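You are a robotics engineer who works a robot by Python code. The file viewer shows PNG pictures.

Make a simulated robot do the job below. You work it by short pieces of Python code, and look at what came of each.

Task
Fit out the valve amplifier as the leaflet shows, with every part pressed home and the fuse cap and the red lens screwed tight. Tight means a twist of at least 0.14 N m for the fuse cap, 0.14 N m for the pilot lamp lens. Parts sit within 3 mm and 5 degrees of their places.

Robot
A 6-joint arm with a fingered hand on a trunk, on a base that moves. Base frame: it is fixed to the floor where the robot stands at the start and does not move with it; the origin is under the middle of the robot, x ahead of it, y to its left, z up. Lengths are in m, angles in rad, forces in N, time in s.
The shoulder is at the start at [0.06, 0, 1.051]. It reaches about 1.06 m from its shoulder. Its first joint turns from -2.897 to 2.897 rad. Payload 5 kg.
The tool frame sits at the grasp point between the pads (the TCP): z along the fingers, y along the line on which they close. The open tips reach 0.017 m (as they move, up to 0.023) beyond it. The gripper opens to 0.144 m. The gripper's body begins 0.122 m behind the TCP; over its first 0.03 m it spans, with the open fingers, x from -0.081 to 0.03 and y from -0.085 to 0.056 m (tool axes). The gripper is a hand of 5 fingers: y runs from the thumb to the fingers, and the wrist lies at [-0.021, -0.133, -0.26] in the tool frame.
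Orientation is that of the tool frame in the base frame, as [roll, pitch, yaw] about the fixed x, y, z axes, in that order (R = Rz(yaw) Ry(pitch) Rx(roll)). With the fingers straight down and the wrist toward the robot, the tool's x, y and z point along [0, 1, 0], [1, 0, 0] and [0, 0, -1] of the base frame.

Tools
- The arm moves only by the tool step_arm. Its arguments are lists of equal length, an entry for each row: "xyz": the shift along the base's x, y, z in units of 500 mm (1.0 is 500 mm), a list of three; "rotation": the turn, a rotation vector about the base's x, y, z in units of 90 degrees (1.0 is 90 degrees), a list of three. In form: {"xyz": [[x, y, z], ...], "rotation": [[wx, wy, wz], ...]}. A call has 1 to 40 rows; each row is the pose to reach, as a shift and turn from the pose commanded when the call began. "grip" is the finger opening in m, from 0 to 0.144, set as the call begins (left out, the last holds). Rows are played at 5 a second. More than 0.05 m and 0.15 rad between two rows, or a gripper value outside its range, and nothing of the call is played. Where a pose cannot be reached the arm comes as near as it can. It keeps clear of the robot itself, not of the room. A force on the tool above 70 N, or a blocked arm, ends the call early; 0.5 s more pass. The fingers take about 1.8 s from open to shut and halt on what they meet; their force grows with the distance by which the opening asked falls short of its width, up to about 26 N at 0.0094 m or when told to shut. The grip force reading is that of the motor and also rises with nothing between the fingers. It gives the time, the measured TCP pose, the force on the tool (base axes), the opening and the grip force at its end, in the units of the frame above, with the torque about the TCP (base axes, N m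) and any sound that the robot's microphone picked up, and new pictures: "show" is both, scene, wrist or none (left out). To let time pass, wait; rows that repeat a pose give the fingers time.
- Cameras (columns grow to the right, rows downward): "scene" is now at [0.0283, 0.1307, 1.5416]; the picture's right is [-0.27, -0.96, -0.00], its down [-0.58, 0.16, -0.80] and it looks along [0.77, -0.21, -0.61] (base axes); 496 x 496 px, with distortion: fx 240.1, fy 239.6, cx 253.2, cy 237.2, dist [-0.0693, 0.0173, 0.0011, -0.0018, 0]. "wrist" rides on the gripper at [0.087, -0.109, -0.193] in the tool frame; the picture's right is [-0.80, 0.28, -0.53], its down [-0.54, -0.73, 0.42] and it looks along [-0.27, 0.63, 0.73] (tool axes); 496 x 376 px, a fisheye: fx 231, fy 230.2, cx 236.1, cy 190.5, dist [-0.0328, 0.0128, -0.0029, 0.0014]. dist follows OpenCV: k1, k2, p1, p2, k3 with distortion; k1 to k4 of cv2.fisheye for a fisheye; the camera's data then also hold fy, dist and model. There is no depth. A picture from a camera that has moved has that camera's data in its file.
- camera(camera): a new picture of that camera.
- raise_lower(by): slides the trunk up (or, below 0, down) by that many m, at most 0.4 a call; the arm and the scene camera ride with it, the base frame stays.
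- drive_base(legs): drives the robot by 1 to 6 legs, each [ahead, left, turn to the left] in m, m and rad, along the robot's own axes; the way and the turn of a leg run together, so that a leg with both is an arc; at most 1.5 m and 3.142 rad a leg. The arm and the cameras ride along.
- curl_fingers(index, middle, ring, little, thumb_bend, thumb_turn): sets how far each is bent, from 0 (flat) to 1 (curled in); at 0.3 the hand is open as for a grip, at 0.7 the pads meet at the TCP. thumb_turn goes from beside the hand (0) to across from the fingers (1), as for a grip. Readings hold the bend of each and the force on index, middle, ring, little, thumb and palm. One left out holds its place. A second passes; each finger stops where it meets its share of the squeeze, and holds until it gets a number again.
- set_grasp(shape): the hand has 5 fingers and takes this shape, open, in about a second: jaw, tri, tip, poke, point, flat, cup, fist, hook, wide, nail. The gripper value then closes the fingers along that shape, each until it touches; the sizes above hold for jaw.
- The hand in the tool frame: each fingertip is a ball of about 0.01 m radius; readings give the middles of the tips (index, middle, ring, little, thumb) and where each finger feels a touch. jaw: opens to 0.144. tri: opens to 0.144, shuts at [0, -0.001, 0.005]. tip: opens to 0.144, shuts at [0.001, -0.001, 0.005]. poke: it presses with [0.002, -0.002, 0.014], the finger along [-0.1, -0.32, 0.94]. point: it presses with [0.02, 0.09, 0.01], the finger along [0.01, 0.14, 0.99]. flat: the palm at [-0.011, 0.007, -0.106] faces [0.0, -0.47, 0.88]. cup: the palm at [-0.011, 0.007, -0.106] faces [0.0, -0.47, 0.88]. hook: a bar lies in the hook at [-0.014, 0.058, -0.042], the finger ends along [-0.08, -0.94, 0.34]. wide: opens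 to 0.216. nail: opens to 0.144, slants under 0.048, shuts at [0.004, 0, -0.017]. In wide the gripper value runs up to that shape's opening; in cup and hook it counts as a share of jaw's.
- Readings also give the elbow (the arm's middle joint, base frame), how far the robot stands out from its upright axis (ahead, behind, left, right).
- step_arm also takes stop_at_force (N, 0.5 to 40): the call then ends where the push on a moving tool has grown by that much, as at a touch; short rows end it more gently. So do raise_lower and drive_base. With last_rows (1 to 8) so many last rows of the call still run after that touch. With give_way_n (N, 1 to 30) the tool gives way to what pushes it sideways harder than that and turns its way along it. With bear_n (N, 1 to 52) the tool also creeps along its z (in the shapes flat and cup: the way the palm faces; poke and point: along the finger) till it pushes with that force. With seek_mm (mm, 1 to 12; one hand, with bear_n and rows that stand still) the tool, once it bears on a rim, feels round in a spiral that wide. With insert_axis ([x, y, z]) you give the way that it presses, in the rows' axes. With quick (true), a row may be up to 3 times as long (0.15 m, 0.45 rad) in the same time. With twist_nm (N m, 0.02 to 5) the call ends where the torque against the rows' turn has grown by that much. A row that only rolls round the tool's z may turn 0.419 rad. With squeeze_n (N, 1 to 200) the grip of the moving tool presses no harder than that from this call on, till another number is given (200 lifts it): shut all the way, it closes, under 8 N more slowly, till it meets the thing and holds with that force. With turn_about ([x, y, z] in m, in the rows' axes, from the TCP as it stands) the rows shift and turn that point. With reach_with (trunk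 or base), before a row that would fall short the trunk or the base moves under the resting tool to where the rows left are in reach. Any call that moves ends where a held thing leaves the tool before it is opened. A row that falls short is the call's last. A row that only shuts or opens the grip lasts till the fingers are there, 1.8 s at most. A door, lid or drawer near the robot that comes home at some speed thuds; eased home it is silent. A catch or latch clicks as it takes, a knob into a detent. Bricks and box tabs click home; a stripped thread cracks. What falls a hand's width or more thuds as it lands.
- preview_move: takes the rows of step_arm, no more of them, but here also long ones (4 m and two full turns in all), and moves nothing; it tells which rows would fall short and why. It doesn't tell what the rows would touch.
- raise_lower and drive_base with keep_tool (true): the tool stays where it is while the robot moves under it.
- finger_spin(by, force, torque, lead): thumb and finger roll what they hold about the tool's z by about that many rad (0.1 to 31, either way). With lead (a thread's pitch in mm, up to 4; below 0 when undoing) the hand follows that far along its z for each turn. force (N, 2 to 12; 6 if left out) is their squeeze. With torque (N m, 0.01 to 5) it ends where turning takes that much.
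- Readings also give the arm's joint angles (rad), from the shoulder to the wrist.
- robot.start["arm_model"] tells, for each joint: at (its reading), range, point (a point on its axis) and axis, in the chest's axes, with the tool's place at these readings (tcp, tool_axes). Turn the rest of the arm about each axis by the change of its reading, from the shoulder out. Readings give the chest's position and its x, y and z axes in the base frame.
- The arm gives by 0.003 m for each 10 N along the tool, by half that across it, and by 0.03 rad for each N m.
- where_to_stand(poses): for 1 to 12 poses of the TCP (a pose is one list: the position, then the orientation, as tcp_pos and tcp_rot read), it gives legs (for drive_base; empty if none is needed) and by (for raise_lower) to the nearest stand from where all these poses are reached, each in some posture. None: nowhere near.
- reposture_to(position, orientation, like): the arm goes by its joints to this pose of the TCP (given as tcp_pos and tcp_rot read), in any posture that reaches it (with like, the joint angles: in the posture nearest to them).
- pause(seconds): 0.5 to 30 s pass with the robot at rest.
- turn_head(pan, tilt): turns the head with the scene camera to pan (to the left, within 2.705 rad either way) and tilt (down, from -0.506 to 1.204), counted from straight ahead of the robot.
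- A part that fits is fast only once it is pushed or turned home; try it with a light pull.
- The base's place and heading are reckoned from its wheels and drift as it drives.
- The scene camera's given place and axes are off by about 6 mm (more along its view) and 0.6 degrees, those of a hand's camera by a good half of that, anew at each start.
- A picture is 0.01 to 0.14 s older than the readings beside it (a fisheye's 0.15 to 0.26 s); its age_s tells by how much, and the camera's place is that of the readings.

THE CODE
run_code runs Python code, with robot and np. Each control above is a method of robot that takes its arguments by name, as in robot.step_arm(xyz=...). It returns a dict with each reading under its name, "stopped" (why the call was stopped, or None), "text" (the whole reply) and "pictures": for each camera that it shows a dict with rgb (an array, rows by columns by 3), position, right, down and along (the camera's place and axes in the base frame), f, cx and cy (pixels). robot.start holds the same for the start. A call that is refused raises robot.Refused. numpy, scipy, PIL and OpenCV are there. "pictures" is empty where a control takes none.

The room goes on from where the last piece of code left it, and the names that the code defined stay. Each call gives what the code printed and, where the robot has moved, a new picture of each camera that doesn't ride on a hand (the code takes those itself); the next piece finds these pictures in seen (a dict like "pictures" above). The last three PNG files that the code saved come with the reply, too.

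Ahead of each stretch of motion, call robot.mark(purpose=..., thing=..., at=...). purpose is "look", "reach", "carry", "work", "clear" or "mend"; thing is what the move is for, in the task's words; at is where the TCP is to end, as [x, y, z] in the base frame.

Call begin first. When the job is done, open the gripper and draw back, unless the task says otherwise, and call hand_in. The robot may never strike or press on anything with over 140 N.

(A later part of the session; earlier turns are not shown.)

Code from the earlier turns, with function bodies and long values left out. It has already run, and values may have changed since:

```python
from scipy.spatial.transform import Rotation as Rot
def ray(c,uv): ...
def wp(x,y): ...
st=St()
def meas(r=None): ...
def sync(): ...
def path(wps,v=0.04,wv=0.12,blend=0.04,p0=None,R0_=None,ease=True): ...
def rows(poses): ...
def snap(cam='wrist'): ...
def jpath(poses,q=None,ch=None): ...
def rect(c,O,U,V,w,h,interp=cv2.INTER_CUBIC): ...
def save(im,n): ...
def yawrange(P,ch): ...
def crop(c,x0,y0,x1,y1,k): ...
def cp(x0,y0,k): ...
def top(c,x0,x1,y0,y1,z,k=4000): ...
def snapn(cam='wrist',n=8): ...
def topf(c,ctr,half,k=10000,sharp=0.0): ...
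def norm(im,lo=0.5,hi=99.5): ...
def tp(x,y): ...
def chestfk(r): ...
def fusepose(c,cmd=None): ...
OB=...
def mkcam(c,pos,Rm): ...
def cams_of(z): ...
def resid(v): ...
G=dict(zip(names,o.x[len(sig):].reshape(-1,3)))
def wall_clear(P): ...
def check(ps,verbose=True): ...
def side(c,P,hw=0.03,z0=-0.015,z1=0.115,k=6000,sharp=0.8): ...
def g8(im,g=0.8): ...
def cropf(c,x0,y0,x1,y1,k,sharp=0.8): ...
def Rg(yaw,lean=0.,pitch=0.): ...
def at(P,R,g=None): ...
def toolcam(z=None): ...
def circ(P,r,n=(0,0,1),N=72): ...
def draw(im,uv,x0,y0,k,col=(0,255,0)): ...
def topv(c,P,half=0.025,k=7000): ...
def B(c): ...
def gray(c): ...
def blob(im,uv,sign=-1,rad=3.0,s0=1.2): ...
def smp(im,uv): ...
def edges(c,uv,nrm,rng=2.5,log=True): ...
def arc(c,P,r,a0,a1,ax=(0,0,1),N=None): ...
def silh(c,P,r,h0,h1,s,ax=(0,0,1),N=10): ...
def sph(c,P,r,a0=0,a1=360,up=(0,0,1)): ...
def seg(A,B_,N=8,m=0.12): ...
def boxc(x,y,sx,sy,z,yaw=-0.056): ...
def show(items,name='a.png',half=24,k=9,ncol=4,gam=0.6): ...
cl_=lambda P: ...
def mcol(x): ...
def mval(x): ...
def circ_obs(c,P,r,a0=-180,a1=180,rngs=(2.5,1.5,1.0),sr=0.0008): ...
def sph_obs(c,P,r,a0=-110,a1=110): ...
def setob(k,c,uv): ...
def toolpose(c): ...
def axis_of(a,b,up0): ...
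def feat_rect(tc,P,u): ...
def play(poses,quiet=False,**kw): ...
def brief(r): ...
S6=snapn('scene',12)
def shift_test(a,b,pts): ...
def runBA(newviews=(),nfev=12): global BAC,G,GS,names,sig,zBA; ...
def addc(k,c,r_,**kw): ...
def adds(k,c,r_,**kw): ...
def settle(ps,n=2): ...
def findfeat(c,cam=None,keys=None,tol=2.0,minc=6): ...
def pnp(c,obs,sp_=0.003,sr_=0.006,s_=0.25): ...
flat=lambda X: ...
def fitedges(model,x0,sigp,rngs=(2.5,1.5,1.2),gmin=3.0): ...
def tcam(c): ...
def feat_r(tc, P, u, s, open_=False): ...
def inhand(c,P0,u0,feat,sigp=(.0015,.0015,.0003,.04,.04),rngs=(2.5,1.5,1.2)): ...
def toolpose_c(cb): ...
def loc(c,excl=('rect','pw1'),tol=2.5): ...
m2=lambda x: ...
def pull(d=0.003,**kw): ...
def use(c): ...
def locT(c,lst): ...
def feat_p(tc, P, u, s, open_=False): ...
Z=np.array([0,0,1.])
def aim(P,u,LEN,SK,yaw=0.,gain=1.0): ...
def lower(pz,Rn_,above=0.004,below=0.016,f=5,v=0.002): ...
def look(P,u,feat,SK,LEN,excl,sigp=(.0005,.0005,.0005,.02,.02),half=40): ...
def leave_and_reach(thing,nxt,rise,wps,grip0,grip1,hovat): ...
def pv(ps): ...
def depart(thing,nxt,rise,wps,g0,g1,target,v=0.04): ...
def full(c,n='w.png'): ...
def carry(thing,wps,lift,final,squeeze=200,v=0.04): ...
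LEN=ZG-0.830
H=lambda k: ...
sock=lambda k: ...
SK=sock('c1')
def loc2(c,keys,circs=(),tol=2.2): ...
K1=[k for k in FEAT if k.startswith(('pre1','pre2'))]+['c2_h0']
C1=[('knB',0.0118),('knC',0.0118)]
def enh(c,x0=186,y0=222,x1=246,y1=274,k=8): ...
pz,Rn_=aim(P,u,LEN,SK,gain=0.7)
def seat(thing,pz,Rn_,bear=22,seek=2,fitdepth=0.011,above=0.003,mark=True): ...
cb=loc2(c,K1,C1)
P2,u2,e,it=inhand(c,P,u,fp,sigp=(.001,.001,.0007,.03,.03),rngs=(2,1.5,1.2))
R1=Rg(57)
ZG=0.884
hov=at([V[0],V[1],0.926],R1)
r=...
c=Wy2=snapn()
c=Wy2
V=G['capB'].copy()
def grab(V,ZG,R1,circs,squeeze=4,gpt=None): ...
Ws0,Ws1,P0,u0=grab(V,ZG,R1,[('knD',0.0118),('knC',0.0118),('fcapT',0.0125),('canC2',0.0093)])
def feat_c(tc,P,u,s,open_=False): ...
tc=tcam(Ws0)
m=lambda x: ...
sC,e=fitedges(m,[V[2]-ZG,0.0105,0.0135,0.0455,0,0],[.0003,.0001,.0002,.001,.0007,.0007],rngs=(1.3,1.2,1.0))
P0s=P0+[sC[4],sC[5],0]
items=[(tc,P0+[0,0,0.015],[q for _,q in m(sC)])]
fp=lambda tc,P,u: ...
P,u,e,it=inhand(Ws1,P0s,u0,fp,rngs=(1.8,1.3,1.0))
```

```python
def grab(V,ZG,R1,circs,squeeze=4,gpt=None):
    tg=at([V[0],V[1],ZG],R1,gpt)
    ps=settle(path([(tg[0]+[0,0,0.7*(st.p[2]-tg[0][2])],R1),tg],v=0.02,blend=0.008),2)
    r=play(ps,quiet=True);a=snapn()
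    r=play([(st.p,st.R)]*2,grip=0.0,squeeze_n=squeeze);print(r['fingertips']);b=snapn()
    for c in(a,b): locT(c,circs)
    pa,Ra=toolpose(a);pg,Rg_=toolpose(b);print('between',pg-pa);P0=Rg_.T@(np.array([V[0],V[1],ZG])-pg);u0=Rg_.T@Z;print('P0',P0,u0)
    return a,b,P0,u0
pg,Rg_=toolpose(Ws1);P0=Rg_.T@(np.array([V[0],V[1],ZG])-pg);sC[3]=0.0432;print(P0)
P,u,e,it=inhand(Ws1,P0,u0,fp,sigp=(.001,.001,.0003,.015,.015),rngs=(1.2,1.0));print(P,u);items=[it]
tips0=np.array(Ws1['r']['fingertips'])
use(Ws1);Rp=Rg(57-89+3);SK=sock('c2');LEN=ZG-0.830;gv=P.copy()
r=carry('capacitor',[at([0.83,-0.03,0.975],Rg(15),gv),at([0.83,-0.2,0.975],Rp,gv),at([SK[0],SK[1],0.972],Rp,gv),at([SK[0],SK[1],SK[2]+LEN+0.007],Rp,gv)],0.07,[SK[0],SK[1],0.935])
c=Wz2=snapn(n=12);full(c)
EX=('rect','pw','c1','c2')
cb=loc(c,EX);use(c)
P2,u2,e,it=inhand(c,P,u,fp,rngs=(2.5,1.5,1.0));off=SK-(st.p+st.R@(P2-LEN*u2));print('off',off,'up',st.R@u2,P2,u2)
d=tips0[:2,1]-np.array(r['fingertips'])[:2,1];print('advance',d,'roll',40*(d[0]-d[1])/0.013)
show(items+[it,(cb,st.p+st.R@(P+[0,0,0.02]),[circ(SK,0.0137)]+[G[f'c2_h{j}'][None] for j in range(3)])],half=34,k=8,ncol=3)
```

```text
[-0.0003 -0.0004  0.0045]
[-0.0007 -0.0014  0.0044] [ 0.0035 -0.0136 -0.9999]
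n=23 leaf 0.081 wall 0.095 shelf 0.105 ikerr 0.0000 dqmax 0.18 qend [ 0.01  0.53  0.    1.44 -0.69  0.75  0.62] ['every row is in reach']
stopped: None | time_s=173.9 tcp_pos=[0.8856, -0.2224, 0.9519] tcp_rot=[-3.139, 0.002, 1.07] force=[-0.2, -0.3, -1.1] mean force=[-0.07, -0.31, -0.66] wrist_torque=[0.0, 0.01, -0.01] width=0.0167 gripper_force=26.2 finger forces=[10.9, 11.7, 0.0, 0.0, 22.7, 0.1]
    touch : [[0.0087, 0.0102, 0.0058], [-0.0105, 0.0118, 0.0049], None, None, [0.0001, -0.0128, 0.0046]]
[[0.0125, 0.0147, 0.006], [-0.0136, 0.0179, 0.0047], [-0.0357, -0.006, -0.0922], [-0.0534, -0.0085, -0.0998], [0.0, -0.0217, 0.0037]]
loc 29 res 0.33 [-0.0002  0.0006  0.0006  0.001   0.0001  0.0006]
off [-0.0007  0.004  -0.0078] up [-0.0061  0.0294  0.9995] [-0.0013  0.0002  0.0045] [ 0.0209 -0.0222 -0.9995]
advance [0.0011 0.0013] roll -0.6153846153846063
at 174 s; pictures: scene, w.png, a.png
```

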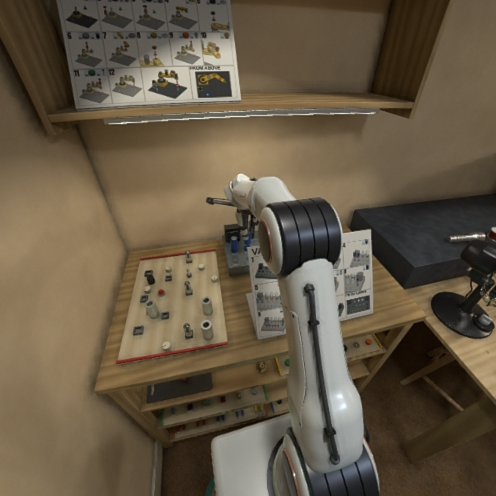

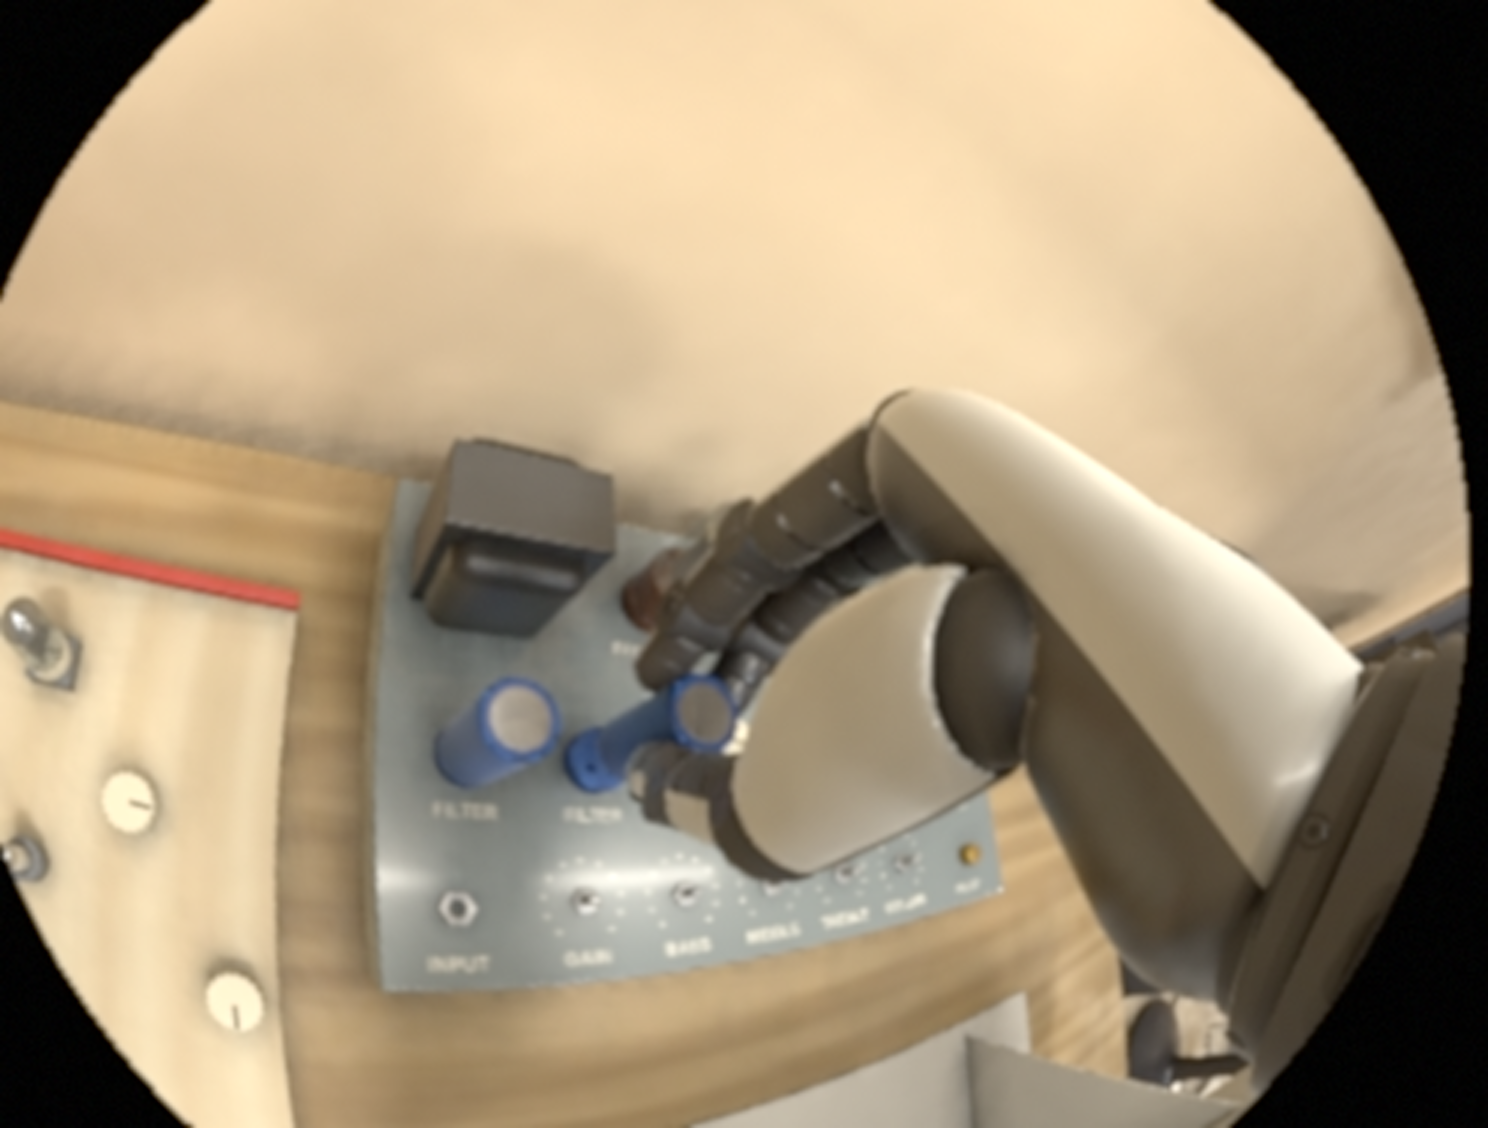

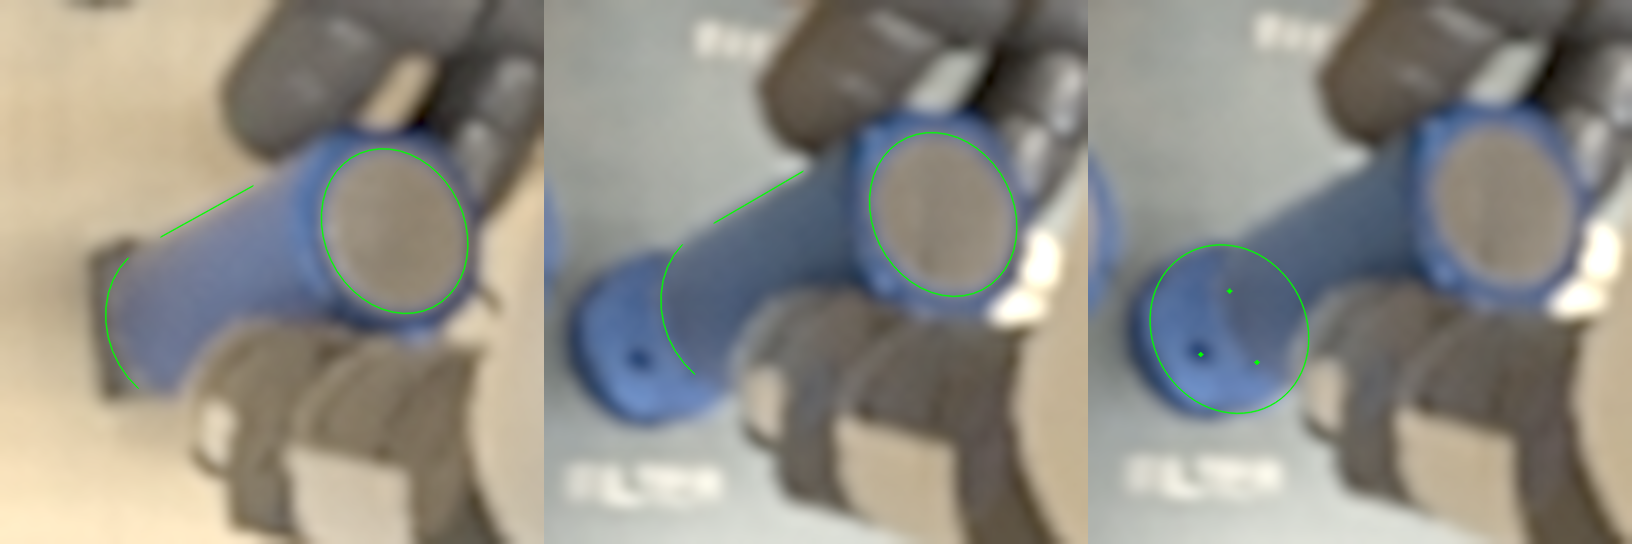

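```python
P,u=P2,u2;SK=sock('c2')+[0.0004,0.0003,0]
pz,Rn_=aim(P,u,LEN,SK,yaw=-1.5,gain=0.7)
r=seat('capacitor',pz,Rn_,seek=2.5)
c=snapn(n=12);show([(B(c),SK+[0,0,0.035],[circ(SK,0.0137)])],half=50,k=7)
```

```text
stopped: stopped in row 7: the force on the tool changed by as much as was asked; the commanded pose now lies on the row's line, as far along as the tool got | time_s=175.9 tcp_pos=[0.8863, -0.2183, 0.944] tcp_rot=[-3.125, -0.013, 1.04] force=[-0.5, 0.0, 1.0] wrist_torque=[0.01, -0.02, -0.02] width=0.0167 gripper_force=25.4 finger forces=[11.2, 11.8, 0.0, 0.0, 23.1, 0.0]
    touch : [[0.0091, 0.0095, 0.006], [-0.0102, 0.0114, 0.0051], None, None, [0.0003, -0.0123, 0.0034]]
depth mm 0.4 side [0.8 0.2]
stopped: stopped in row 3: it sank and bears again, or is held from two sides; the commanded pose is now the measured one | time_s=179.2 tcp_pos=[0.8879, -0.2195, 0.9333] tcp_rot=[-3.105, 0.004, 1.028] force=[-3.2, -1.3, 2.3] mean force=[-0.59, -0.23, 6.9] wrist_torque=[0.01, 0.01, 0.01] width=0.0158 gripper_force=25.9 finger forces=[12.5, 12.9, 0.1, 0.1, 25.6, 0.0]
    touch : [[0.0093, 0.0091, 0.0056], [-0.01, 0.0112, 0.0055], None, None, [-0.0002, -0.0136, 0.0043]]
    the tool went since the first touch : [0.0019, 0.0001, -0.0071]
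    heard : snap
took 3.3 depth 11.1 turn [-0.3  1.5 -0.9]
at 179 s; pictures: scene, a.png
```

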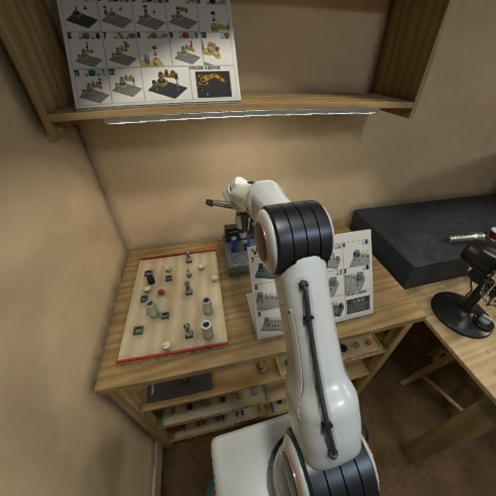

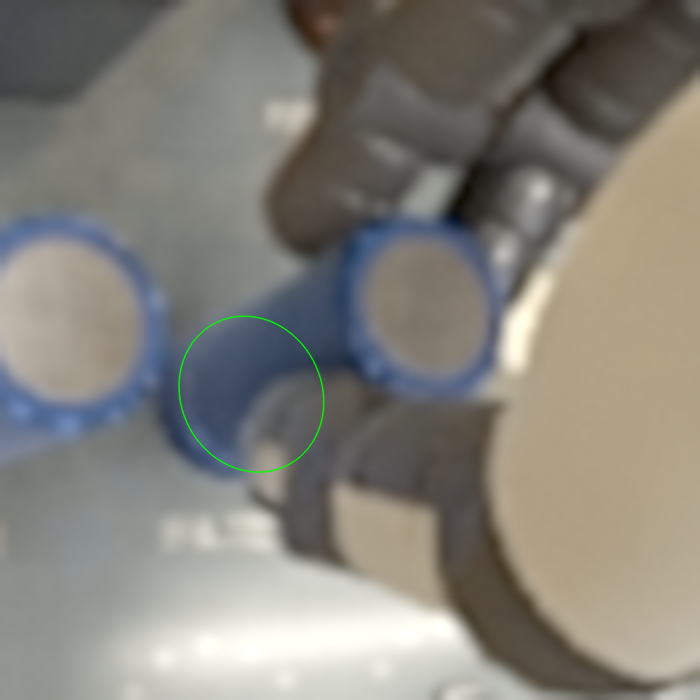

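```python
tc=toolcam()
def onx(uv,x):
    d=ray(tc,uv);return tc['position']+d*(x-tc['position'][0])/d[0]
for n,uv,x in[('tip',(662,667),.0125),('DIP',(697,612),.0135),('PIP',(762,540),.015),('MCP',(900,455),.018)]: print(n,onx(wp(*uv),x))
print('open .042')
for n,uv,x in[('tip',(678,632),.0125),('DIP',(712,580),.0135),('PIP',(775,512),.015)]: print(n,onx(wp(*uv),x))
for n,uv,x in[('ttip',(660,772),0),('tIP',(680,805),0),('tMCP',(765,820),0),('tCMC',(985,660),0)]: print(n,onx(wp(*uv),x))
Sa=snapn('scene',12)
P_=np.array(st.r['fingertips'])
sc=[p for p in st.pics if p['cam']=='scene']
save(np.hstack([g8(cropf(S6,100,215,170,300,9,0.3),0.7),g8(cropf(Sa,205,165,275,250,9,0.3),0.7)]),'s.png')
```

```text
tip [0.0125 0.017  0.0067]
DIP [ 0.0135  0.0345 -0.0086]
PIP [ 0.015   0.0467 -0.044 ]
MCP [ 0.018   0.0309 -0.1119]
open .042
tip [0.0125 0.0321 0.0048]
DIP [ 0.0135  0.0485 -0.011 ]
PIP [ 0.015   0.0584 -0.0467]
ttip [ 0.     -0.0198  0.005 ]
tIP [ 0.     -0.0361 -0.0179]
tMCP [ 0.     -0.0481 -0.0644]
tCMC [ 0.     -0.0261 -0.1256]
at 179 s; pictures: s.png
```

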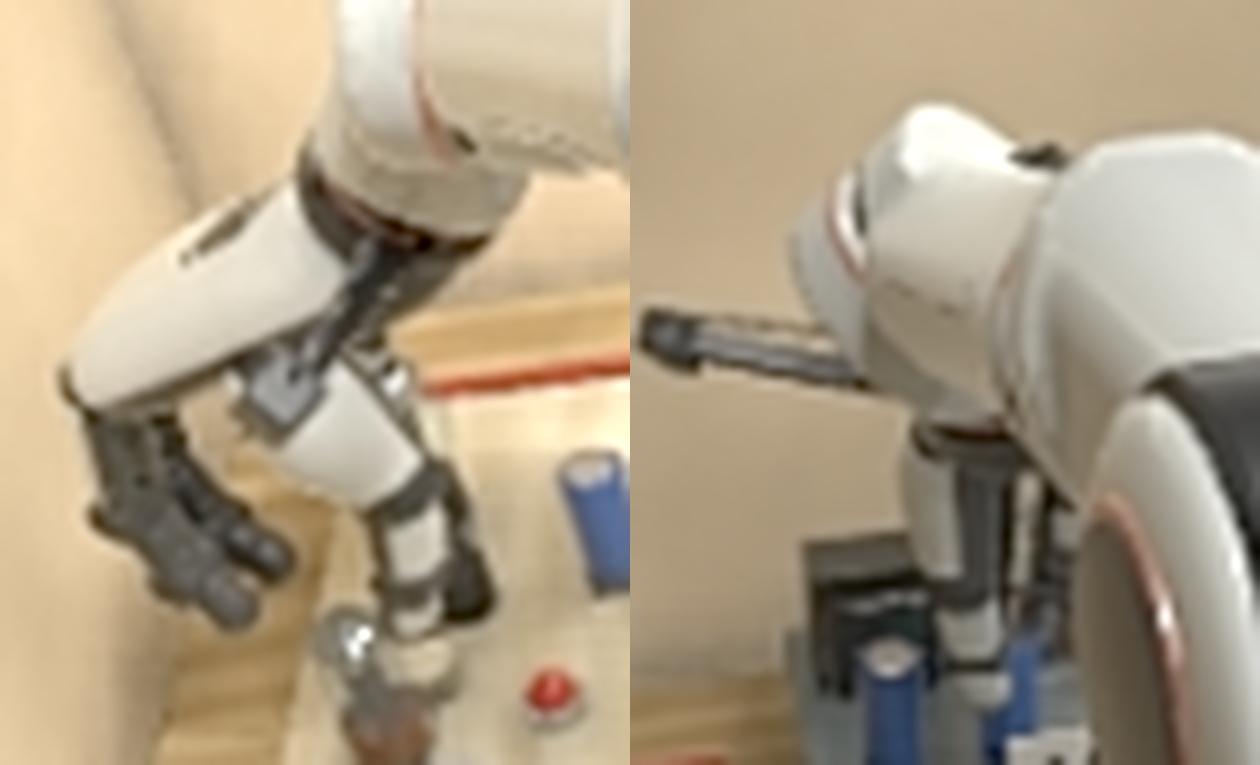

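```python
def handpts(t,s=None,shape='tri'):
    s=t if s is None else s
    ch=[[(0.0125,t,0.006,.009),(0.0135,t+.017,-.010,.0115),(0.015,.0467+.77*(t-.017),-.045,.0135),(.018,.031,-.112,.017)],
        [(-0.0125,t,0.006,.009),(-0.0125,t+.021,-.008,.0115),(-0.0115,.053+.77*(t-.017),-.043,.0135),(-.01,.036,-.112,.017)],
        [(0,-s,.004,.0105),(0,-s-.016,-.018,.013),(0,-.048-.4*(s-.02),-.064,.017),(0,-.026,-.125,.028)],
        [(-.035,-.006,-.092,.01),(-.036,0.0,-.06,.012),(-.036,.032,-.055,.013),(-.036,.033,-.112,.016)],
        [(-.053,-.008,-.1,.01),(-.057,-.003,-.07,.012),(-.062,.022,-.065,.013),(-.064,.025,-.115,.016)]]
    if shape=='tip':
        ch[0]=[(0.002,t,0.006,.009),(0.005,t+.017,-.010,.0115),(0.010,.0467+.77*(t-.017),-.045,.0135),(.018,.031,-.112,.017)]
        ch[1]=[(-.013,-.006,-.09,.01),(-.013,0.002,-.056,.012),(-.012,.036,-.05,.013),(-.01,.036,-.112,.017)]
    return np.concatenate([np.linspace(c[i],c[i+1],6) for c in map(np.array,ch) for i in range(3)])
def rev(x,y,prof): return (np.array([x,y]),np.array(prof,float))   # profile: (z,r) rising
OBS={'rect':rev(0.9635,-0.258,[(.87,.016),(.954,.0145),(.964,.010),(.968,0)]),
'pw1':rev(0.961,-0.324,[(.87,.016),(.912,.016),(.942,.0213),(.957,.019),(.969,.0147),(.98,.01),(.984,0)]),
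'pw2':rev(0.958,-0.3905,[(.87,.016),(.912,.016),(.942,.0213),(.957,.019),(.969,.0147),(.98,.01),(.984,0)]),
'c1':rev(*sock('c1')[:2],[(.87,.0137),(.9445,.0137),(.945,0)]),'c2':rev(*sock('c2')[:2],[(.87,.0137),(.9445,.0137),(.945,0)])}
BOX={'trR':((0.925,-0.503,0.87),(0.985,-0.435,0.942)),'trL':((0.937,-0.206,0.87),(0.995,-0.139,0.942))}
def clear(p,R,Hp,obs,box=BOX):
    X=p+Hp[:,:3]@R.T;out={}
    for k,(xy,pr) in obs.items():
        q=np.concatenate([np.linspace(pr[i],pr[i+1],12) for i in range(len(pr)-1)]);rho=np.linalg.norm(X[:,:2]-xy,axis=1)
        out[k]=(np.hypot(np.maximum(rho[:,None]-q[:,1],0),X[:,2:3]-q[:,0]).min(1)-Hp[:,3]).min()
    for k,(a,b) in box.items(): out[k]=(np.linalg.norm(X-np.clip(X,a,b),axis=1)-Hp[:,3]).min()
    k=min(out,key=out.get);return out[k],k
svprof=[(.87,.0137),(.885,.0137),(.886,.011),(.931,.011),(.942,0)];canprof=[(.87,.0168),(.953,.0168),(.954,0)]
for name,zg,t in(('valve',0.923,0.023),('can',0.938,0.029)):
  for i,k in enumerate(('pre1','pre2','pre3')):
    ob=dict(OBS)
    for j,kk in enumerate(('pre1','pre2','pre3')):
        if j<i: ob[kk]=rev(*sock(kk)[:2],svprof if name=='valve' else canprof)
        elif j>i and name=='can': ob[kk]=rev(*sock(kk)[:2],svprof)
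    for ln in(0,10):
        print(name,k,'lean',ln,' '.join(f"{yw}:{clear(*at([*sock(k)[:2],zg],Rg(yw,ln)),handpts(t),ob)[0]*1e3:.0f}{clear(*at([*sock(k)[:2],zg],Rg(yw,ln)),handpts(t),ob)[1]}" for yw in(-90,-75,-65,-55,-45,-30,0,45,60,75)))
```

```text
valve pre1 lean 0 -90:2c2 -75:2c2 -65:4pw1 -55:-1pw1 -45:-3pw1 -30:-4pw1 0:-2pw1 45:-1rect 60:3c2 75:-3c2
valve pre1 lean 10 -90:1c2 -75:4c2 -65:8c2 -55:4pw1 -45:0pw1 -30:-0pw1 0:-8pw1 45:-13pw1 60:-9pw1 75:-2pw1
valve pre2 lean 0 -90:3pre1 -75:6pre1 -65:5pw2 -55:1pw2 -45:1pw2 -30:-4pw2 0:-7pw1 45:-5pw1 60:-2pre1 75:-3pre1
valve pre2 lean 10 -90:3pre1 -75:8pre1 -65:10pw2 -55:5pw2 -45:3pw2 -30:-2pw2 0:-4pw1 45:-12pw2 60:-5pw2 75:-7pw1
valve pre3 lean 0 -90:3pre2 -75:1trR -65:-5trR -55:-5trR -45:1trR -30:-9trR 0:-8pw2 45:-3pw2 60:-2pre2 75:-3pre2
valve pre3 lean 10 -90:3pre2 -75:5trR -65:-1trR -55:-4trR -45:-1trR -30:-8trR 0:-7pw2 45:-9pw2 60:-9pw2 75:-11pw2
can pre1 lean 0 -90:4pre2 -75:-0pre2 -65:4pre2 -55:-0pw1 -45:-2pw1 -30:-2pw1 0:-1pw1 45:-1rect 60:5c2 75:-1c2
can pre1 lean 10 -90:4c2 -75:-3pre2 -65:1pre2 -55:3pw1 -45:-0pw1 -30:-0pw1 0:-5pw1 45:-4rect 60:5pw1 75:1c2
can pre2 lean 0 -90:-9pre1 -75:-6pre1 -65:-0pre1 -55:2pw2 -45:2pw2 -30:-2pw2 0:-7pw1 45:-5pw1 60:-12pre1 75:-12pre1
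can pre2 lean 10 -90:-9pre1 -75:-4pre1 -65:1pre3 -55:4pw2 -45:3pw2 -30:-1pw2 0:-4pw1 45:-9pw1 60:-9pre1 75:-10pre1
can pre3 lean 0 -90:-9pre2 -75:-6pre2 -65:-1trR -55:-1trR -45:2trR -30:-4trR 0:-8pw2 45:-2pw2 60:-12pre2 75:-12pre2
can pre3 lean 10 -90:-9pre2 -75:-4pre2 -65:2trR -55:0trR -45:2trR -30:-5trR 0:-7pw2 45:-5pw2 60:-9pre2 75:-10pre2
at 179 s; pictures: none, as the robot has not moved
```

```python
BOX={'trR':((0.940,-0.498,0.87),(0.972,-0.431,0.942)),'buR':((0.926,-0.490,0.87),(0.985,-0.439,0.934)),'trL':((0.951,-0.206,0.87),(0.983,-0.139,0.942)),'buL':((0.937,-0.198,0.87),(0.995,-0.147,0.934))}
def scene_for(name,i):
    ob=dict(OBS)
    for j,kk in enumerate(('pre1','pre2','pre3')):
        if j<i: ob[kk]=rev(*sock(kk)[:2],svprof if name=='valve' else canprof)
        elif j>i and name=='can': ob[kk]=rev(*sock(kk)[:2],svprof)
    return ob
canprof=[(.87,.0168),(.943,.0168),(.944,0)]
for name,zg,t,s_ in(('valve',0.924,0.020,0.024),('can',0.934,0.027,0.030)):
  for i,k in enumerate(('pre1','pre2','pre3')):
    ob=scene_for(name,i);Hp=handpts(t,s_)
    for ln,pt in((0,0),(10,0),(20,0),(0,8),(10,8)):
        res=[(min(clear(*at([*sock(k)[:2],zg+dz],Rg(yw,ln,pt)),Hp,ob,BOX) for dz in(0,0.012,0.025)),yw) for yw in range(-100,-20,5)]
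        res.sort(reverse=True);print(name,k,'lean',ln,'pitch',pt,[(yw,round(d*1e3),n) for (d,n),yw in res[:3]])
```

```text
valve pre1 lean 0 pitch 0 [(-65, 5, 'c2'), (-100, 4, 'c2'), (-60, 3, 'pw1')]
valve pre1 lean 10 pitch 0 [(-60, 9, 'pw1'), (-65, 8, 'c2'), (-55, 6, 'pw1')]
valve pre1 lean 20 pitch 0 [(-60, 12, 'pw1'), (-65, 10, 'c2'), (-55, 10, 'pw1')]
valve pre1 lean 0 pitch 8 [(-35, 9, 'pw1'), (-40, 8, 'pw1'), (-55, 7, 'pw1')]
valve pre1 lean 10 pitch 8 [(-55, 11, 'pw1'), (-50, 10, 'pw1'), (-35, 9, 'pw1')]
valve pre2 lean 0 pitch 0 [(-70, 8, 'pre1'), (-65, 6, 'pw2'), (-75, 6, 'pre1')]
valve pre2 lean 10 pitch 0 [(-65, 12, 'pw2'), (-70, 10, 'pre1'), (-60, 9, 'pw2')]
valve pre2 lean 20 pitch 0 [(-65, 14, 'pre1'), (-60, 13, 'pw2'), (-55, 11, 'pw2')]
valve pre2 lean 0 pitch 8 [(-40, 12, 'pw2'), (-45, 11, 'pw2'), (-50, 11, 'pw2')]
valve pre2 lean 10 pitch 8 [(-55, 13, 'pw2'), (-40, 13, 'pw2'), (-50, 13, 'pw2')]
valve pre3 lean 0 pitch 0 [(-45, 6, 'trR'), (-50, 6, 'trR'), (-75, 5, 'buR')]
valve pre3 lean 10 pitch 0 [(-75, 8, 'pre2'), (-45, 8, 'buR'), (-70, 6, 'buR')]
valve pre3 lean 20 pitch 0 [(-70, 9, 'buR'), (-75, 9, 'pre2'), (-45, 8, 'buR')]
valve pre3 lean 0 pitch 8 [(-50, 10, 'buR'), (-45, 10, 'buR'), (-55, 9, 'buR')]
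valve pre3 lean 10 pitch 8 [(-45, 11, 'buR'), (-50, 10, 'buR'), (-55, 9, 'buR')]
can pre1 lean 0 pitch 0 [(-100, 4, 'pre2'), (-60, 2, 'pw1'), (-95, 2, 'c2')]
can pre1 lean 10 pitch 0 [(-55, 3, 'pre2'), (-100, 2, 'c2'), (-50, 2, 'pw1')]
can pre1 lean 20 pitch 0 [(-50, 4, 'pre2'), (-45, 3, 'pw1'), (-40, 1, 'pw1')]
can pre1 lean 0 pitch 8 [(-35, 5, 'pw1'), (-55, 4, 'pw1'), (-40, 4, 'pw1')]
can pre1 lean 10 pitch 8 [(-55, 6, 'pre2'), (-50, 6, 'pw1'), (-35, 5, 'pw1')]
can pre2 lean 0 pitch 0 [(-40, 4, 'pw2'), (-60, 3, 'pw2'), (-45, 2, 'pw2')]
can pre2 lean 10 pitch 0 [(-50, 4, 'pw2'), (-40, 4, 'pw2'), (-45, 3, 'pw2')]
can pre2 lean 20 pitch 0 [(-45, 5, 'pw2'), (-40, 4, 'pw2'), (-35, 4, 'pw2')]
can pre2 lean 0 pitch 8 [(-40, 9, 'pw2'), (-45, 8, 'pw2'), (-50, 7, 'pw2')]
can pre2 lean 10 pitch 8 [(-40, 9, 'pw2'), (-45, 9, 'pw2'), (-50, 8, 'pre3')]
can pre3 lean 0 pitch 0 [(-55, 5, 'buR'), (-60, 4, 'pre2'), (-40, 4, 'trR')]
can pre3 lean 10 pitch 0 [(-55, 7, 'buR'), (-50, 7, 'trR'), (-60, 6, 'buR')]
can pre3 lean 20 pitch 0 [(-50, 9, 'buR'), (-60, 8, 'pre2'), (-55, 8, 'buR')]
can pre3 lean 0 pitch 8 [(-40, 10, 'trR'), (-50, 9, 'trR'), (-45, 9, 'trR')]
can pre3 lean 10 pitch 8 [(-50, 12, 'pre2'), (-45, 11, 'trR'), (-40, 10, 'buR')]
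at 179 s; pictures: none, as the robot has not moved
```

```python
def trayobs(skip=()):
    ob={}
    for k in('canA','canB','canC2'): ob[k]=rev(*G[k][:2],[(.828,.0168),(.897,.0168),(.898,0)])
    for k in('svA','svB','svC'): ob[k]=rev(*G[k][:2],[(.828,.015),(.838,.015),(.839,.011),(.886,.011),(.896,0)])
    for k in('knA','knB','knC','knD','knE'): ob[k]=rev(*G[k][:2],[(.828,.0125),(.849,.012),(.85,0)])
    ob['fcap']=rev(*G['fcapT'][:2],[(.828,.0128),(.858,.0128),(.859,0)]);ob['fuse']=rev(*G['fuse'][:2],[(.828,.01),(.842,.01),(.843,.004),(.864,.004),(.865,0)]);ob['lens']=rev(*G['lensR'][:2],[(.828,.012),(.84,.012),(.85,0)])
    return {k:v for k,v in ob.items() if k not in skip and k not in GONE}
GONE=set()
for k in('svA','svB','svC'):
    print(k,G[k],[(yw,round(clear(*at([*G[k][:2],0.879],Rg(yw,8,7)),handpts(0.027),trayobs([k]),{})[0]*1e3)) for yw in range(20,55,5)])
for i,k in enumerate(('pre1','pre2','pre3')):
    print(k,[(yw,round(min(clear(*at([*sock(k)[:2],0.924+dz],Rg(yw,8,7)),handpts(0.02,0.024),scene_for('valve',i),BOX)[0] for dz in(0,.012,.025))*1e3)) for yw in range(-70,-30,5)])
print(st.r['force'])
```

```text
svA [0.5684 0.049  0.8839] [(20, 18), (25, 14), (30, 10), (35, 6), (40, 3), (45, -1), (50, -5)]
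svB [0.7424 0.0382 0.8836] [(20, 35), (25, 36), (30, 37), (35, 38), (40, 39), (45, 41), (50, 44)]
svC [0.9171 0.0284 0.8838] [(20, 36), (25, 35), (30, 34), (35, 34), (40, 34), (45, 34), (50, 34)]
pre1 [(-70, 1), (-65, 4), (-60, 7), (-55, 10), (-50, 9), (-45, 8), (-40, 8), (-35, 8)]
pre2 [(-70, 6), (-65, 9), (-60, 12), (-55, 12), (-50, 12), (-45, 12), (-40, 12), (-35, 10)]
pre3 [(-70, 6), (-65, 8), (-60, 8), (-55, 9), (-50, 10), (-45, 10), (-40, 7), (-35, 4)]
[-3.2, -1.3, 2.3]
at 179 s; pictures: none, as the robot has not moved
```

```python
r=pull(0.0035);assert r['mean force'][2]<-1.5
ob={k:v for k,v in OBS.items() if k!='c2'};print(clear(st.p,st.R,handpts(0.028),ob,BOX))
R1=Rg(36,8,7);V=G['svC'].copy();ZG=0.879;hov=at([V[0],V[1],0.92],R1)
r=depart('capacitor','small valve',0.05,[(np.array([0.885,-0.09,0.985]),Rg(5,4,4)),(hov[0]+[0,-0.005,0.035],Rg(32,8,7)),hov],0.036,0.036,at([V[0],V[1],ZG],R1)[0])
c=Wy3=snapn();full(c);items=[]
for k,r_ in[('knD',0.0118),('knE',0.0118),('knB',0.0118),('fcapT',0.0125),('canC2',0.0093)]: addc(k,c,r_,rngs=(2,1.2,1))
adds('svB',c,0.0105,a0=-80,a1=80);adds('svC',c,0.0105,a0=-100,a1=60)
show(items,half=20,k=6,ncol=7)
```

```text
pull None [0.8879, -0.2196, 0.9338] [-0.22, -0.27, -4.0] [-1.8, -1.0, -4.2] None
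(np.float64(0.007705138181728431), 'rect')
n=16 leaf 0.079 wall 0.068 shelf 0.087 ikerr 0.0000 dqmax 0.22 qend [-0.08  0.75  0.    1.21  0.57  0.8  -1.19] ['every row is in reach']
stopped: None | time_s=185.7 tcp_pos=[0.9189, 0.0286, 0.9226] tcp_rot=[3.021, -0.136, 2.2] force=[-0.1, 0.5, -0.7] mean force=[0.52, 0.14, -0.5] wrist_torque=[0.0, 0.01, -0.04] width=0.0352 gripper_force=0.0 finger forces=[0.0, 0.0, 0.0, 0.1, 0.0, 0.0]
at 186 s; pictures: scene, w.png, a.png
```

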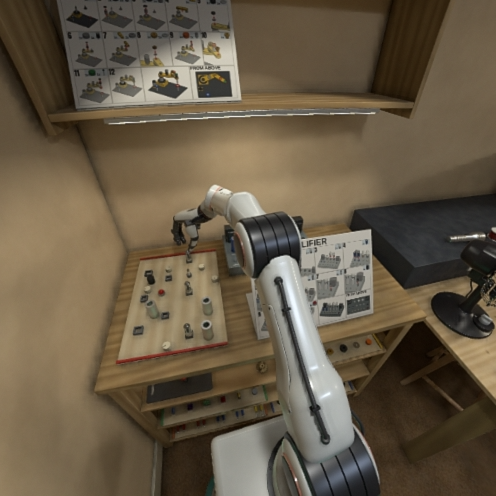

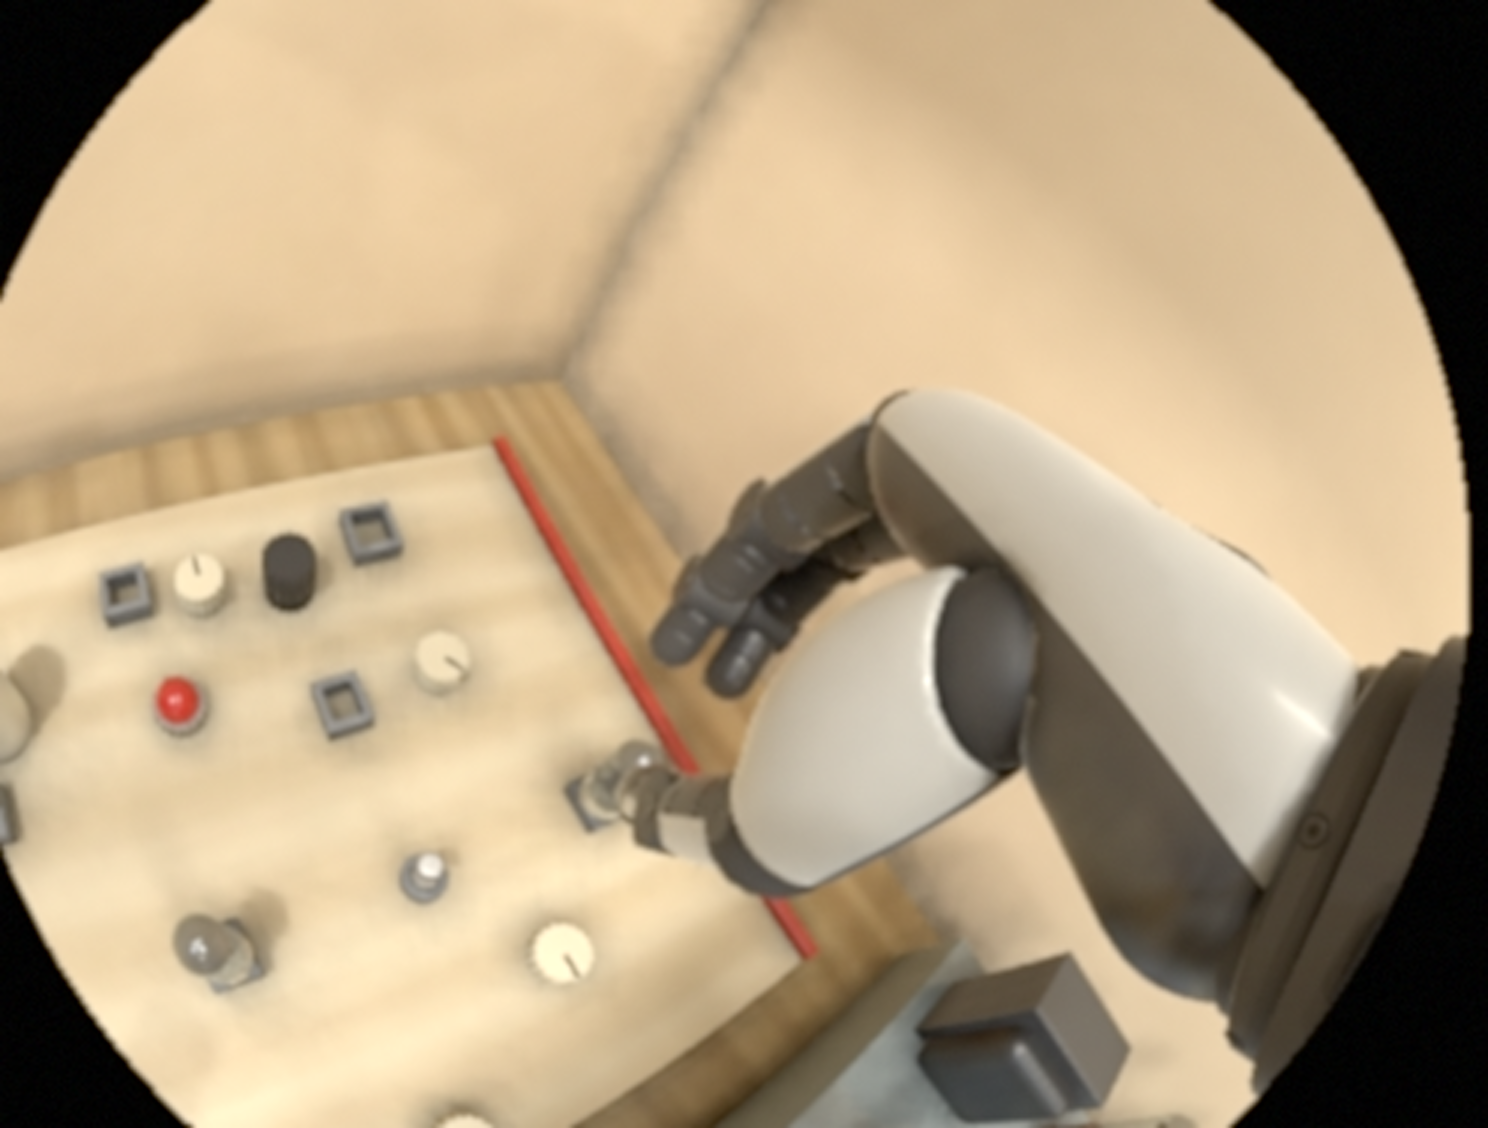

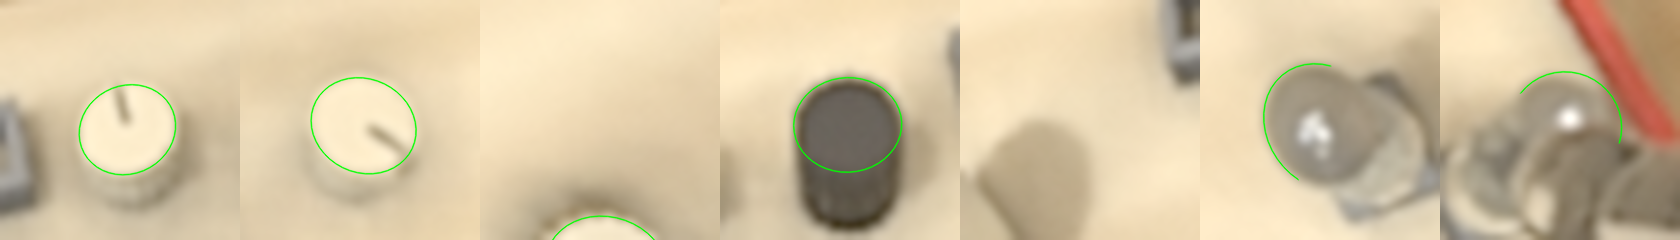

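```python
c=Wy3
def rmob(k,c): OB[k]=[(a,b) for a,b in OB[k] if a is not c]
rmob('knB',c);rmob('canC2',c);items=[];addc('knC',c,0.0118,rngs=(2,1.2,1))
for k,v in {'fuseT':(431,866),'fuse':(425,876),'rail_fl':(499,437),'rail_fr':(811,958),'lensR':(181,707),'trFL':(1038,1012)}.items(): setob(k,c,wp(*v))
runBA([c]);use(c);V=G['svC'].copy();print(V,G['svB'],G['svA']);gp=np.array([0.0006,0.0,0.005])
CT=[('knD',0.0118),('knC',0.0118),('knE',0.0118),('fcapT',0.0125)]
Ws0,Ws1,P0,u0=grab(V,ZG,R1,CT)
def feat_s(tc,P,u,s,open_=False):
    # dome above grip, radius, foot below grip
    return [sph(tc,P+s[0]*u,s[1],-150,100 if open_ else 90,u),silh(tc,P,s[1],-s[2]+0.003,-0.012,-1,u,10),arc(tc,P-s[2]*u,s[1],-80,20 if open_ else -30,u)]
sS=[V[2]-ZG,0.0108,0.038]
show([(tcam(c),P0+[0,0,0.015],feat_s(tcam(c),P0,u0,sS,c is Ws0)) for c in(Ws0,Ws1)]+[(tcam(c),P0+[0,0,0.015],[]) for c in(Ws0,Ws1)],'w.png',half=30,k=10,ncol=2)
```

```text
hand-eye [-0.0034  0.0036 -0.0009  0.0064 -0.0043  0.0052] +- [0.0004 0.0004 0.0015 0.0011 0.001  0.001 ] rms 0.9
[0.9175 0.028  0.8829] [0.7428 0.0381 0.8826] [0.5685 0.0489 0.8832]
stopped: None | time_s=188.7 tcp_pos=[0.9176, 0.0246, 0.8835] tcp_rot=[3.018, -0.147, 2.202] force=[-0.4, -0.6, 1.0] mean force=[0.1, 0.02, 0.27] wrist_torque=[-0.03, 0.02, -0.03] width=0.0113 gripper_force=3.7 finger forces=[2.1, 1.4, 0.0, 0.0, 3.2, 0.1]
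    touch : [[0.0067, 0.0091, 0.0043], [-0.0062, 0.0082, 0.0064], None, None, [-0.0001, -0.0102, 0.0055]]
[[0.012, 0.014, 0.0063], [-0.013, 0.0146, 0.0065], [-0.0365, -0.0089, -0.0836], [-0.0514, -0.0119, -0.0923], [0.0002, -0.0187, 0.0028]]
locT [0.36 0.09 0.12 0.12] [-0.0003  0.0009  0.0002  0.0013  0.0006 -0.0008]
locT [0.39 0.08 0.06 0.15] [-0.0003  0.0009  0.0004  0.0014  0.0005 -0.0008]
between [-0.0001  0.0001  0.0002]
P0 [0.0006 0.0008 0.0048] [ 0.148   0.1202 -0.9817]
at 189 s; pictures: scene, w.png
```

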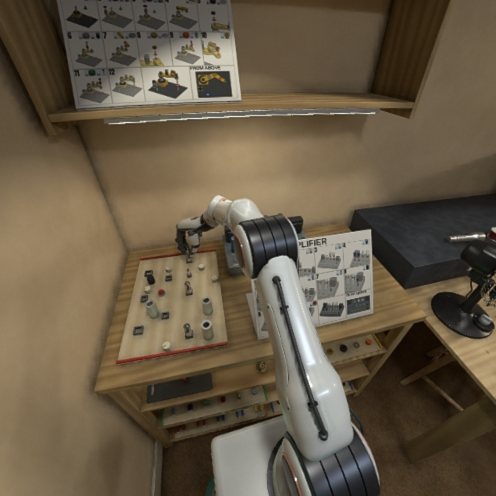

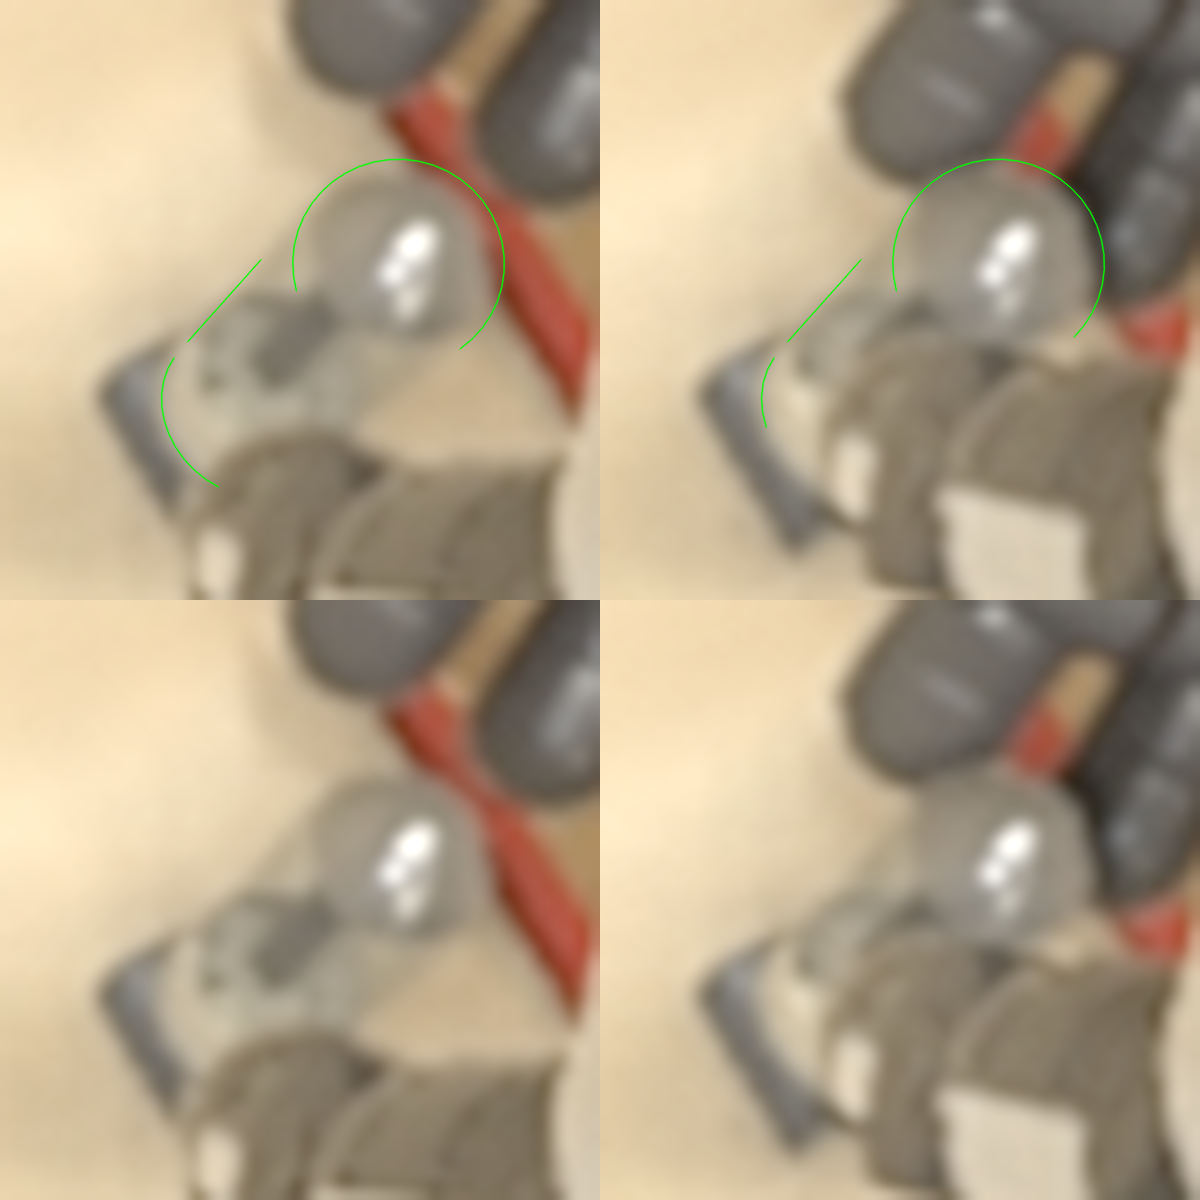

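```python
def held(P,u,top,bot,r_): return np.array([[*(P+u*h),r_] for h in np.linspace(-bot+r_*0.0,top-r_,8)])
def pathclear(ps,Hp,ob,box=None,p0=None):
    Q=[(st.p,st.R)]+list(ps);best=(9,'',0)
    for i,(a,b) in enumerate(zip(Q[:-1],Q[1:])):
        for t in(0.5,1):
            d,k=clear(a[0]+(b[0]-a[0])*t,b[1] if t==1 else Rot.from_matrix([a[1],b[1]]).mean().as_matrix(),Hp,ob,BOX if box is None else box)
            if d<best[0]: best=(d,k,i)
    return round(best[0]*1e3,1),best[1],best[2]
def carry(thing,wps,lift,final,Hp,ob,squeeze=200,v=0.04,need=5):
    ps=[(st.p+[0,0,0.002],st.R),(st.p+[0,0,0.007],st.R)]
    ps+=settle(path([(st.p+[0,0,lift],st.R)]+wps,p0=ps[-1][0],R0_=st.R,v=v,blend=0.02),2)
    pc=pathclear(ps,Hp,ob);print('clearance',pc);assert check(ps) and pc[0]>=need
    robot.mark(purpose='carry',thing=thing,at=list(map(float,final)))
    r=play(ps,squeeze_n=squeeze,grip=0.0);print(r['fingertips']);return r
def feat_s(tc,P,u,s,open_=False):
    return [sph(tc,P+s[0]*u,s[3],-150,90,u),silh(tc,P,s[1],-s[2]+0.003,-0.026,-1,u,5),arc(tc,P-s[2]*u,s[1],-80,-5,u)]
tc=tcam(Ws1);m=lambda x:[(tc,q) for q in feat_s(tc,P0+[x[4],x[5],0],u0,x)]
sS,e=fitedges(m,[0.004,0.0105,0.038,0.009,0,0],[.0015,.0003,.0015,.0005,.0004,.0004],rngs=(1.5,1.2,1));print(sS,e)
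P=P0+[sS[4],sS[5],0];u=u0.copy();items=[(tc,P0+[0,0,0.015],[q for _,q in m(sS)])];fp=lambda tc,P,u:feat_s(tc,P,u,sS)
tips0=np.array(Ws1['r']['fingertips']);GONE.add('svC')
use(Ws1);Rp=Rg(36-88.5,8,7);SK=sock('pre1');LEN=ZG-0.830;gv=P.copy()
Hp=np.r_[handpts(0.0145,0.019),held(P,u,0.015,0.04,0.011)]
r=carry('small valve',[at([0.84,-0.1,0.97],Rg(-5,8,7),gv),at([0.83,-0.28,0.965],Rp,gv),at([SK[0]-0.012,SK[1],0.958],Rp,gv),at([SK[0],SK[1],SK[2]+LEN+0.006],Rp,gv)],0.05,[SK[0],SK[1],0.928],Hp,{**OBS,**trayobs()})
c=Wz3=snapn(n=12);full(c)
cb=loc(c,('rect','pw','c1','c2','pre1'));use(c)
P2,u2,e,it=inhand(c,P,u,fp,sigp=(.001,.001,.0003,.02,.02),rngs=(2,1.5,1.0));off=SK-(st.p+st.R@(P2-LEN*u2));print('off',off,'up',st.R@u2,P2-P,u2-u)
d=tips0[:2,1]-np.array(r['fingertips'])[:2,1];print('advance',d,'roll',40*(d[0]-d[1])/0.0105)
show(items+[it,(cb,st.p+st.R@(P+[0,0,0.015]),[circ(SK,0.0137)]+[G[f'pre1_h{j}'][None] for j in range(4)])],half=30,k=9,ncol=3)
```

```text
[0.0039 0.0106 0.0383 0.0098 0.0005 0.0001] [0.0005 0.0002 0.0007 0.0001 0.0002 0.0003]
clearance (np.float64(17.8), 'pw1', 19)
n=22 leaf 0.043 wall 0.067 shelf 0.145 ikerr 0.0000 dqmax 0.35 qend [ 0.04  0.52  0.    1.53 -1.08  0.77  1.33] ['every row is in reach']
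stopped: None | time_s=193.8 tcp_pos=[0.8915, -0.2881, 0.9454] tcp_rot=[3.02, -0.136, 0.652] force=[0.4, -1.5, 0.6] mean force=[0.01, -0.24, -0.03] wrist_torque=[0.03, 0.03, -0.02] width=0.0089 gripper_force=26.1 finger forces=[16.2, 12.3, 0.0, 0.0, 23.8, 0.0]
    touch : [[0.0076, 0.0094, 0.0042], [-0.0063, 0.008, 0.0072], None, None, [0.0001, -0.0089, 0.0049]]
[[0.012, 0.0129, 0.0058], [-0.0131, 0.0136, 0.0053], [-0.0363, -0.0063, -0.0935], [-0.0521, -0.007, -0.1003], [-0.0005, -0.017, 0.0036]]
loc 34 res 0.15 [-0.0009 -0.0001 -0.     -0.0003  0.0008 -0.0017]
off [ 0.0001  0.0024 -0.0058] up [-0.0242  0.0335  0.9991] [-0.0009 -0.0007  0.0001] [-0.0125 -0.04   -0.0059]
advance [0.0011 0.001 ] roll 0.3809523809523786
at 194 s; pictures: scene, w.png, a.png
```

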